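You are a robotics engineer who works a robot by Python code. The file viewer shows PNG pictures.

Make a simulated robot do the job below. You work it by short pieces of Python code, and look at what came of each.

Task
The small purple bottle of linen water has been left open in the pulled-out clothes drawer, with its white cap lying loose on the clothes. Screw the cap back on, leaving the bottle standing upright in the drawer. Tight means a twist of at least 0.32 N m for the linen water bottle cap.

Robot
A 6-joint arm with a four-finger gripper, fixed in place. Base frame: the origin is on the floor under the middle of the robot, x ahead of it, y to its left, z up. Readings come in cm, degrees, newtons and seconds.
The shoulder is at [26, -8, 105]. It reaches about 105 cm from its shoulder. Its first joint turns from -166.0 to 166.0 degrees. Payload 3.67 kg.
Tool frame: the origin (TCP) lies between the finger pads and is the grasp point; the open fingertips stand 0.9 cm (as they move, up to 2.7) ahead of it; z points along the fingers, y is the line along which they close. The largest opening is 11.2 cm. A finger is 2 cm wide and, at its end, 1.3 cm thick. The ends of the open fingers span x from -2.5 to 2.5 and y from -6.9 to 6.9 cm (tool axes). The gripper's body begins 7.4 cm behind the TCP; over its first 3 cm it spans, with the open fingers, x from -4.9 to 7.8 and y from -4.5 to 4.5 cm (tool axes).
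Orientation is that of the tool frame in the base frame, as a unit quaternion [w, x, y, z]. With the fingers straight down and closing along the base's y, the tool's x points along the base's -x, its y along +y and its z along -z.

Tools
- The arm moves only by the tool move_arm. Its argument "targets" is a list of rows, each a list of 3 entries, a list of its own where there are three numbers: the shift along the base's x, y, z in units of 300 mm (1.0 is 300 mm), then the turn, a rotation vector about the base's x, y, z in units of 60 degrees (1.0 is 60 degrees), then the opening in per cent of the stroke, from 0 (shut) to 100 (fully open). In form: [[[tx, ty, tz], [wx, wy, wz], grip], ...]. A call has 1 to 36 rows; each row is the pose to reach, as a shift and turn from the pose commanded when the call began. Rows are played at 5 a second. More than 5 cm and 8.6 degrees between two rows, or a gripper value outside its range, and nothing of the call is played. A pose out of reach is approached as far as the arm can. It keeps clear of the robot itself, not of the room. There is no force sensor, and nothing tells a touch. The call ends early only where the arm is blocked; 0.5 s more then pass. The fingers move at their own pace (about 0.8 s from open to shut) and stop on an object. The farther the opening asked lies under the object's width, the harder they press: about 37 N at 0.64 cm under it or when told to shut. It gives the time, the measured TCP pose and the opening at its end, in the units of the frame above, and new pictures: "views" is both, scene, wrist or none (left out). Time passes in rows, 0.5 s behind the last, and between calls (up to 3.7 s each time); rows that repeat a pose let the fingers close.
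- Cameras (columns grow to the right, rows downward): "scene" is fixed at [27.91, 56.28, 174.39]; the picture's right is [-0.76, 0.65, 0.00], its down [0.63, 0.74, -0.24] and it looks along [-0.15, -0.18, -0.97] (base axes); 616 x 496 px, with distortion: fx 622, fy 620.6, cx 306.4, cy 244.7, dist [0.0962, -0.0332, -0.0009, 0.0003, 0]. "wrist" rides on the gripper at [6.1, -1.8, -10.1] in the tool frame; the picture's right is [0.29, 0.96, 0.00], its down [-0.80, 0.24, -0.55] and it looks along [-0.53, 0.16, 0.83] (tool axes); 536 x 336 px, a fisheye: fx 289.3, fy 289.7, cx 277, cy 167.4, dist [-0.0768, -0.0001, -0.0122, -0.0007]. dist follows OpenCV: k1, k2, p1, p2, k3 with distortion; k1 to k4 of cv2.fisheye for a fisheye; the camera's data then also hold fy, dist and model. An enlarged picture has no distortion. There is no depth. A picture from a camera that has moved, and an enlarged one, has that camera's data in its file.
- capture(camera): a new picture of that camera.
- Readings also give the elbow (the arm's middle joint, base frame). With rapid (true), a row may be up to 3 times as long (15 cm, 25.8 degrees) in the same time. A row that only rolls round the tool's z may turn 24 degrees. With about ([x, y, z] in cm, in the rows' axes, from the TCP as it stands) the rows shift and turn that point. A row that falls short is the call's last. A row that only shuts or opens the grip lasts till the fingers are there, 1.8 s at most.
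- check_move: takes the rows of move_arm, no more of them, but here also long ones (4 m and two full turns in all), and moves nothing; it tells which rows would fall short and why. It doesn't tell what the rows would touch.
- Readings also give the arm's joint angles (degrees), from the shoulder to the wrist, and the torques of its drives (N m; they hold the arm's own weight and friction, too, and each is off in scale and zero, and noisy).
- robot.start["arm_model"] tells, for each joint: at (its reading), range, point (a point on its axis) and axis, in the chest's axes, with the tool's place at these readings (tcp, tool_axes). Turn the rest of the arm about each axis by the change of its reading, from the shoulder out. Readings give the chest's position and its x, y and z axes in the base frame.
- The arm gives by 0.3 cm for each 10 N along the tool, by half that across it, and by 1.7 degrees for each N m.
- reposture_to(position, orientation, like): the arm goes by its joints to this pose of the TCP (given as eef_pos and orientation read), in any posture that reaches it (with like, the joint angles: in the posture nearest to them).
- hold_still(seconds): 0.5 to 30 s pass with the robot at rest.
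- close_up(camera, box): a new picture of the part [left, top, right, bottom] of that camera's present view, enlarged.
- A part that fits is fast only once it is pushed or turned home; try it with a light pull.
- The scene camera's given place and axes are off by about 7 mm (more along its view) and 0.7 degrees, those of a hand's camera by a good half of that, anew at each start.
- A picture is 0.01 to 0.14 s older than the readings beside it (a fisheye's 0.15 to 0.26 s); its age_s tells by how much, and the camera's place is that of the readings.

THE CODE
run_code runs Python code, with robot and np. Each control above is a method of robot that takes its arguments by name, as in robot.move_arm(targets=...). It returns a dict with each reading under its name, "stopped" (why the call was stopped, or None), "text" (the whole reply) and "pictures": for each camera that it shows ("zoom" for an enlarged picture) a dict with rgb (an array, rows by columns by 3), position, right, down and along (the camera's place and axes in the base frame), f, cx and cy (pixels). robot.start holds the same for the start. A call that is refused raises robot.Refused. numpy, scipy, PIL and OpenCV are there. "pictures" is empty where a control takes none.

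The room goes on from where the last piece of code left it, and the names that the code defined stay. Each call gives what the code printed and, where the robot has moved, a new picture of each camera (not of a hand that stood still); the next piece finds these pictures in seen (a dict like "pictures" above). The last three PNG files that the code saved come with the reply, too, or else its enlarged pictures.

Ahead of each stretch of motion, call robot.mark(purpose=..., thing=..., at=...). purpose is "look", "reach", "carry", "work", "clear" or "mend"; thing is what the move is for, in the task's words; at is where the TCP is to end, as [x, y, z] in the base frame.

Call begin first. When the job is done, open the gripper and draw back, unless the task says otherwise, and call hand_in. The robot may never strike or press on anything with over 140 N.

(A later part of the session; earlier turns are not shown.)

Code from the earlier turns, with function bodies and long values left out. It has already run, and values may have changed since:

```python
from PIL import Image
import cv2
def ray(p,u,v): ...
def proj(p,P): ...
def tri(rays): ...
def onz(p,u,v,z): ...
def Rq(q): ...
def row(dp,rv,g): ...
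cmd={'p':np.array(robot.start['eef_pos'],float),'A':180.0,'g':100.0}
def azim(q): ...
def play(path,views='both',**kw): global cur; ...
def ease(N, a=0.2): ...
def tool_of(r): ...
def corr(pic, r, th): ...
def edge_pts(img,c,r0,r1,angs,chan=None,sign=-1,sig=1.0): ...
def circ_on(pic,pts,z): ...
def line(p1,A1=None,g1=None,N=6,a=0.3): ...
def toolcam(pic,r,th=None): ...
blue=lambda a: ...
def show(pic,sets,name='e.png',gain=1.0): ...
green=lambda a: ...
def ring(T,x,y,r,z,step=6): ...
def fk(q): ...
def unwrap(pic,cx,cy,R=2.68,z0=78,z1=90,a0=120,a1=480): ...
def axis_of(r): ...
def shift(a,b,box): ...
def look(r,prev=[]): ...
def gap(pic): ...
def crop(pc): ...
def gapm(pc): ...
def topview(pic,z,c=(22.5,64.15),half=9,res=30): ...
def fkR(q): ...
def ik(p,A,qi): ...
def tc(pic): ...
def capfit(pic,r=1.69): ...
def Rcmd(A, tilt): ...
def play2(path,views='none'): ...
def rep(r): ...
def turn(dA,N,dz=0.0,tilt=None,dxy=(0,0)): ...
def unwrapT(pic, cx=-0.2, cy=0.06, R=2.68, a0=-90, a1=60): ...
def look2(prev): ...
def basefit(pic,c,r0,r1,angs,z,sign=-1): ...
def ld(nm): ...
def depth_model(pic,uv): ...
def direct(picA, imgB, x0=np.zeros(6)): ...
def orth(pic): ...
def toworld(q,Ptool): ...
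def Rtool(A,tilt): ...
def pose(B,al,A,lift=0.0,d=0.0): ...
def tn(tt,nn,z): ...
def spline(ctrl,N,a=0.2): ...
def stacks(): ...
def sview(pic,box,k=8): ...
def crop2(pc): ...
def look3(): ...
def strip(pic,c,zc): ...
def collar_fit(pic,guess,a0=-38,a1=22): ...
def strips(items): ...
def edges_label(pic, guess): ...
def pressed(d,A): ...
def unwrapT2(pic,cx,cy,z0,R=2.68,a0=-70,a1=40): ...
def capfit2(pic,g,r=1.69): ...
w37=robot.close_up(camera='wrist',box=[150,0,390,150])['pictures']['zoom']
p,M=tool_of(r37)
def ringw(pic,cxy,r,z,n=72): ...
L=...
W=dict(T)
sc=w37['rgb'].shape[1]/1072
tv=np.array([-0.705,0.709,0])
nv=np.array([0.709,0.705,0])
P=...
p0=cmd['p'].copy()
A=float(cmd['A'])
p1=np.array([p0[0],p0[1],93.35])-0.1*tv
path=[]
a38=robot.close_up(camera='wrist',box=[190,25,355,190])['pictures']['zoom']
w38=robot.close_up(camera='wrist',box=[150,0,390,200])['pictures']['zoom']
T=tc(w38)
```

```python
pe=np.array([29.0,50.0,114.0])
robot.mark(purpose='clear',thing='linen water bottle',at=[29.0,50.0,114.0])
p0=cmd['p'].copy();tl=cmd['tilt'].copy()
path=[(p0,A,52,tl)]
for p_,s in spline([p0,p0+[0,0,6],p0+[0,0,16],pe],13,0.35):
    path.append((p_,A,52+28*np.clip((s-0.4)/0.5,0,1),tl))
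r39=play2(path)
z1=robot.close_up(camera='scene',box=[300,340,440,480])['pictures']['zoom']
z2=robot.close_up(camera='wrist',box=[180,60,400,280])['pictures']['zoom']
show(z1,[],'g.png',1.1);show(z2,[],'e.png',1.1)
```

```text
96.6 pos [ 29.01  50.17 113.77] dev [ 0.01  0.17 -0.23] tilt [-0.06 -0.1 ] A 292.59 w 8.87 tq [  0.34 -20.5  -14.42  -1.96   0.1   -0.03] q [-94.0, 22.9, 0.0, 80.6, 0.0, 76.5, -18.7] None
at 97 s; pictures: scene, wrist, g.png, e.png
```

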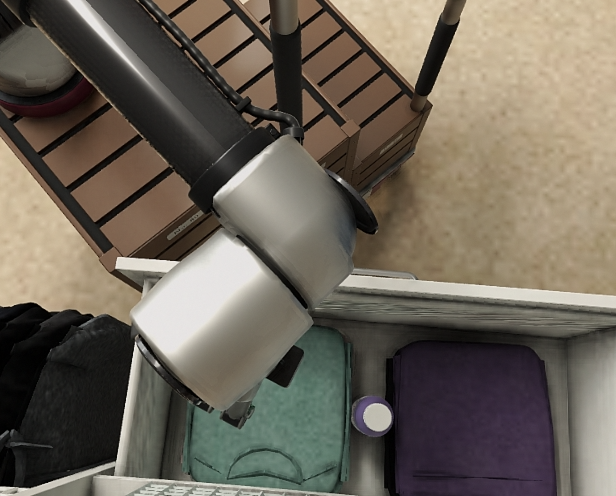

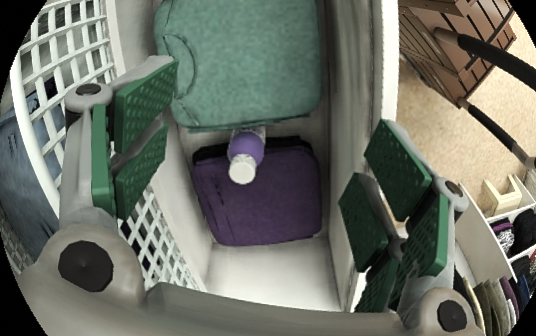

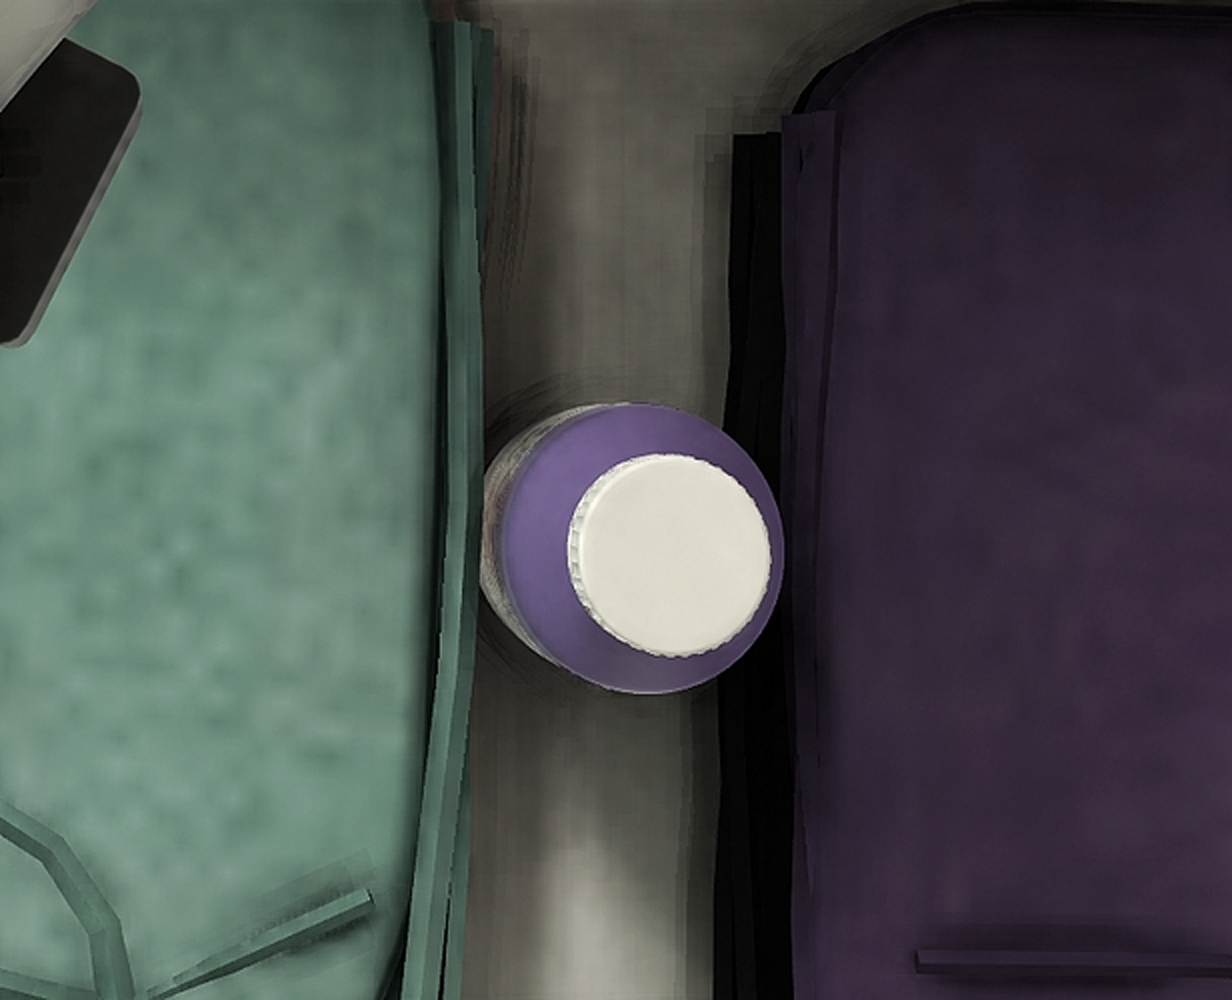

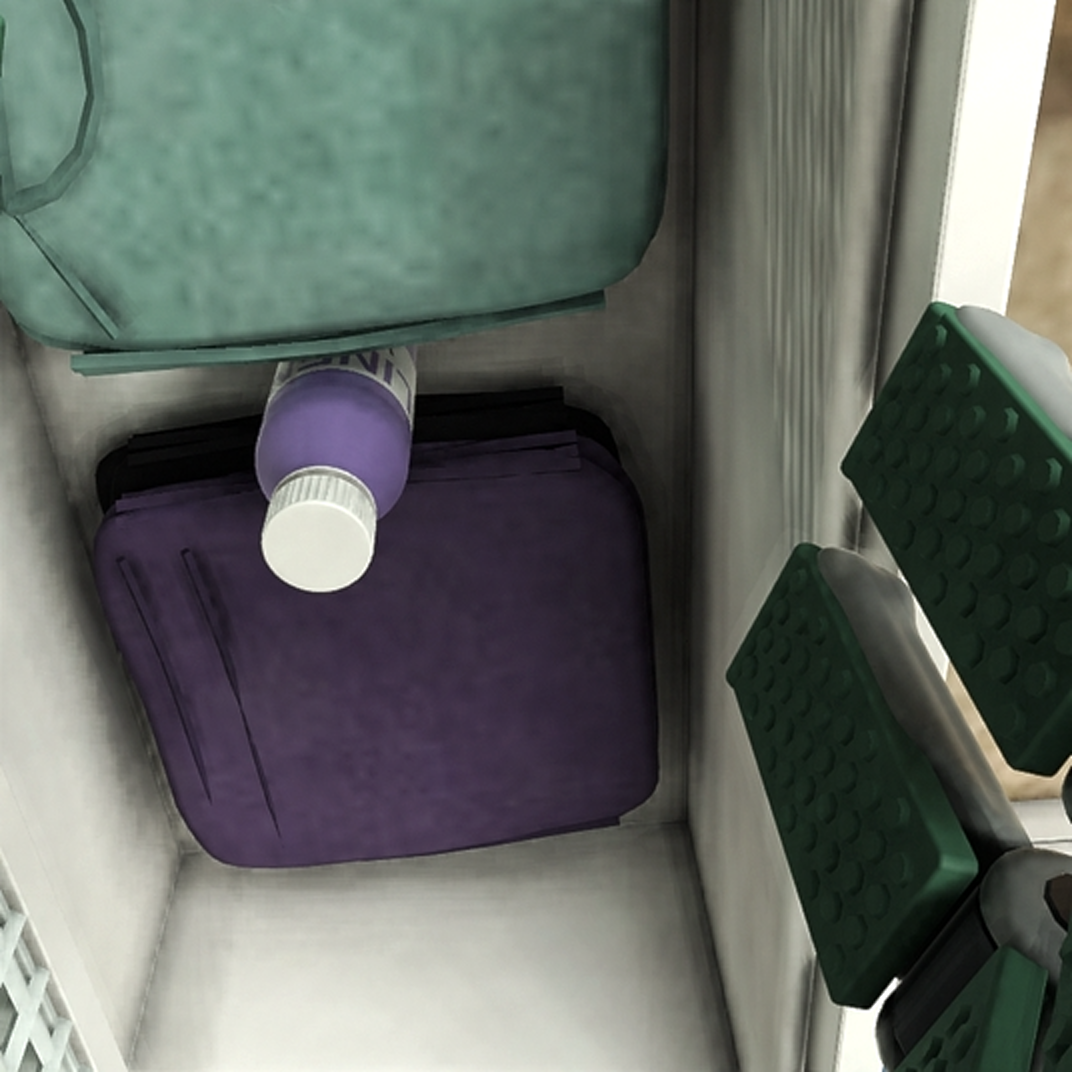

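```python
S0_=robot.start['pictures']['scene']['rgb'];Sn=robot.capture(camera='scene')['pictures']['scene']['rgb']
crop=lambda im:cv2.resize(np.ascontiguousarray(im[250:496,100:616]),None,fx=2,fy=2,interpolation=cv2.INTER_CUBIC)
Image.fromarray(np.vstack([crop(S0_),crop(Sn)])).save('g.png')
z3=robot.close_up(camera='wrist',box=[215,120,275,195])['pictures']['zoom'];show(z3,[],'e.png',1.0)
```

```text
at 97 s; pictures: g.png, e.png
```

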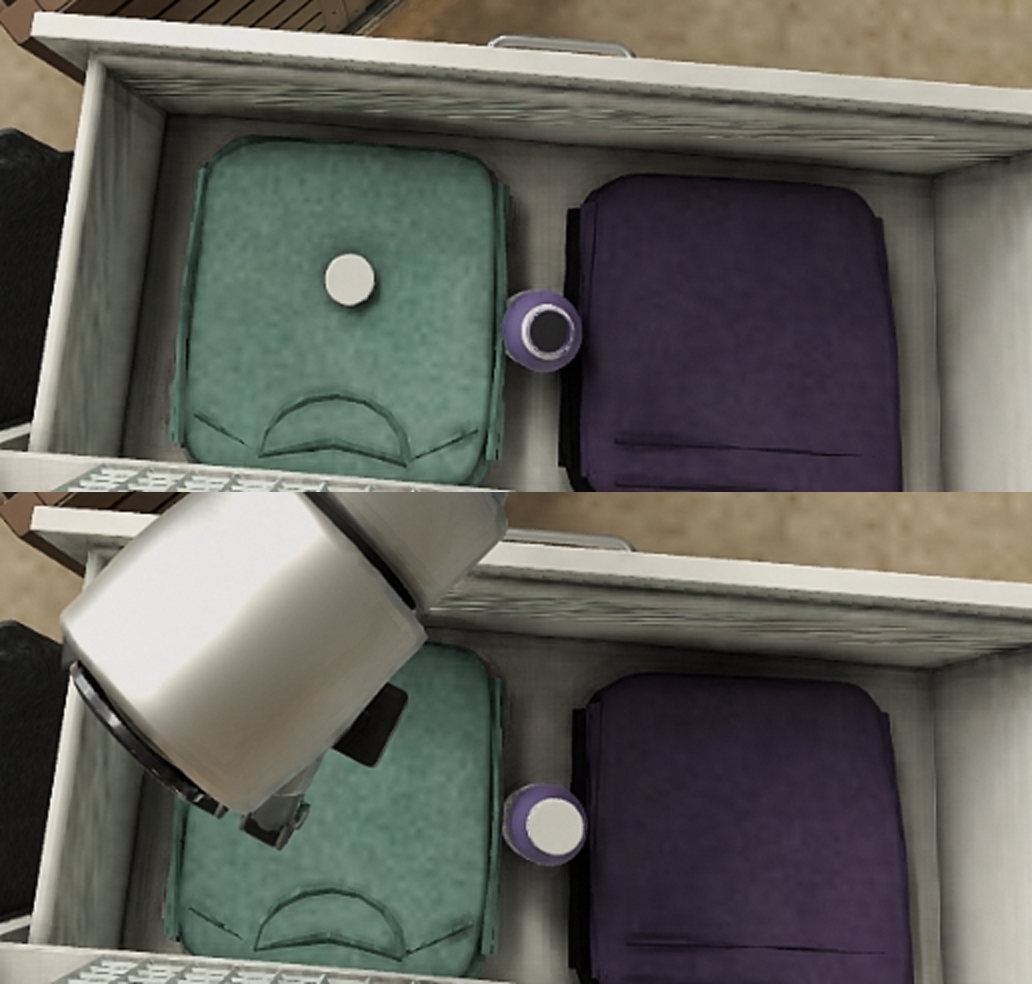

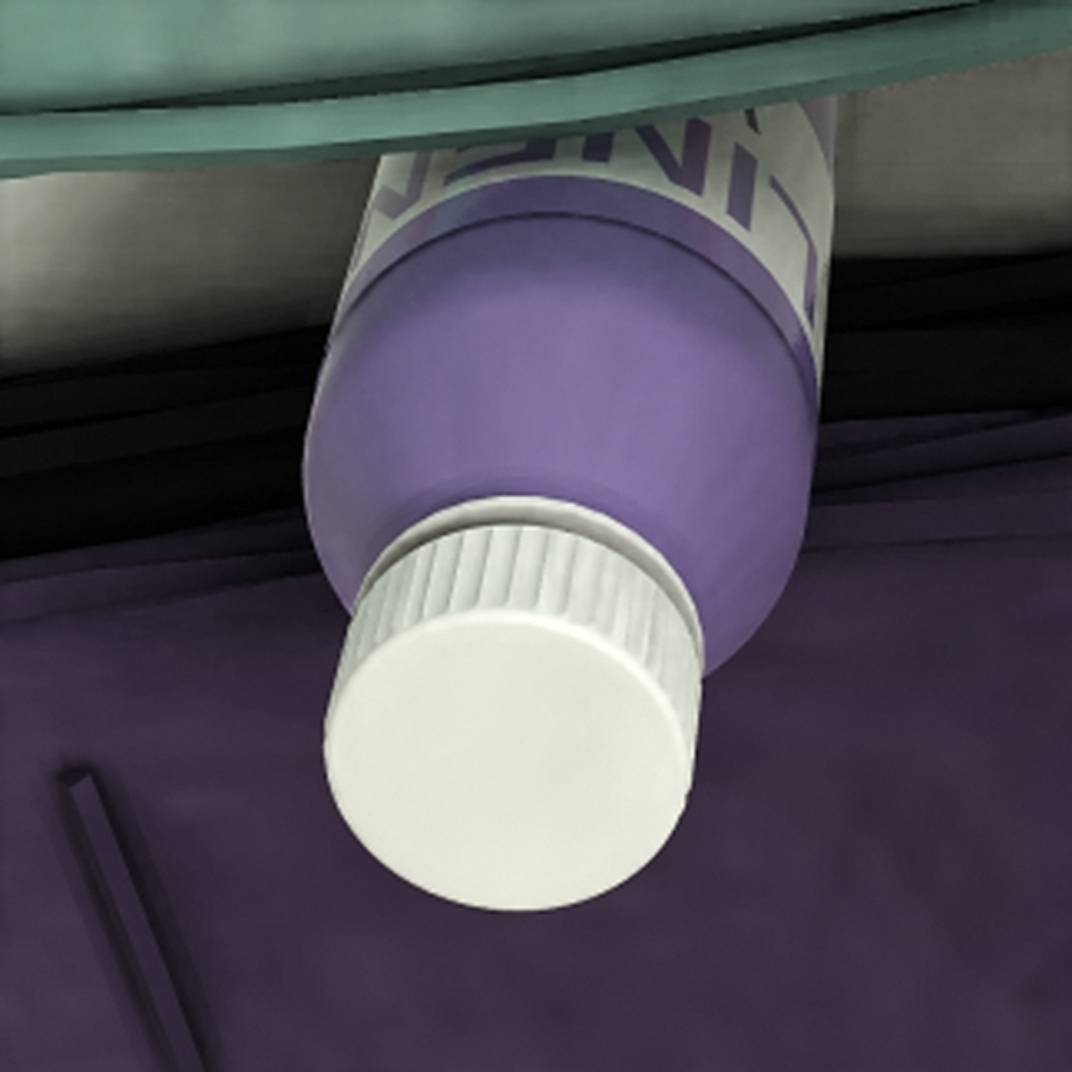

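Request:
hand_in()

```text
Handed in.
```

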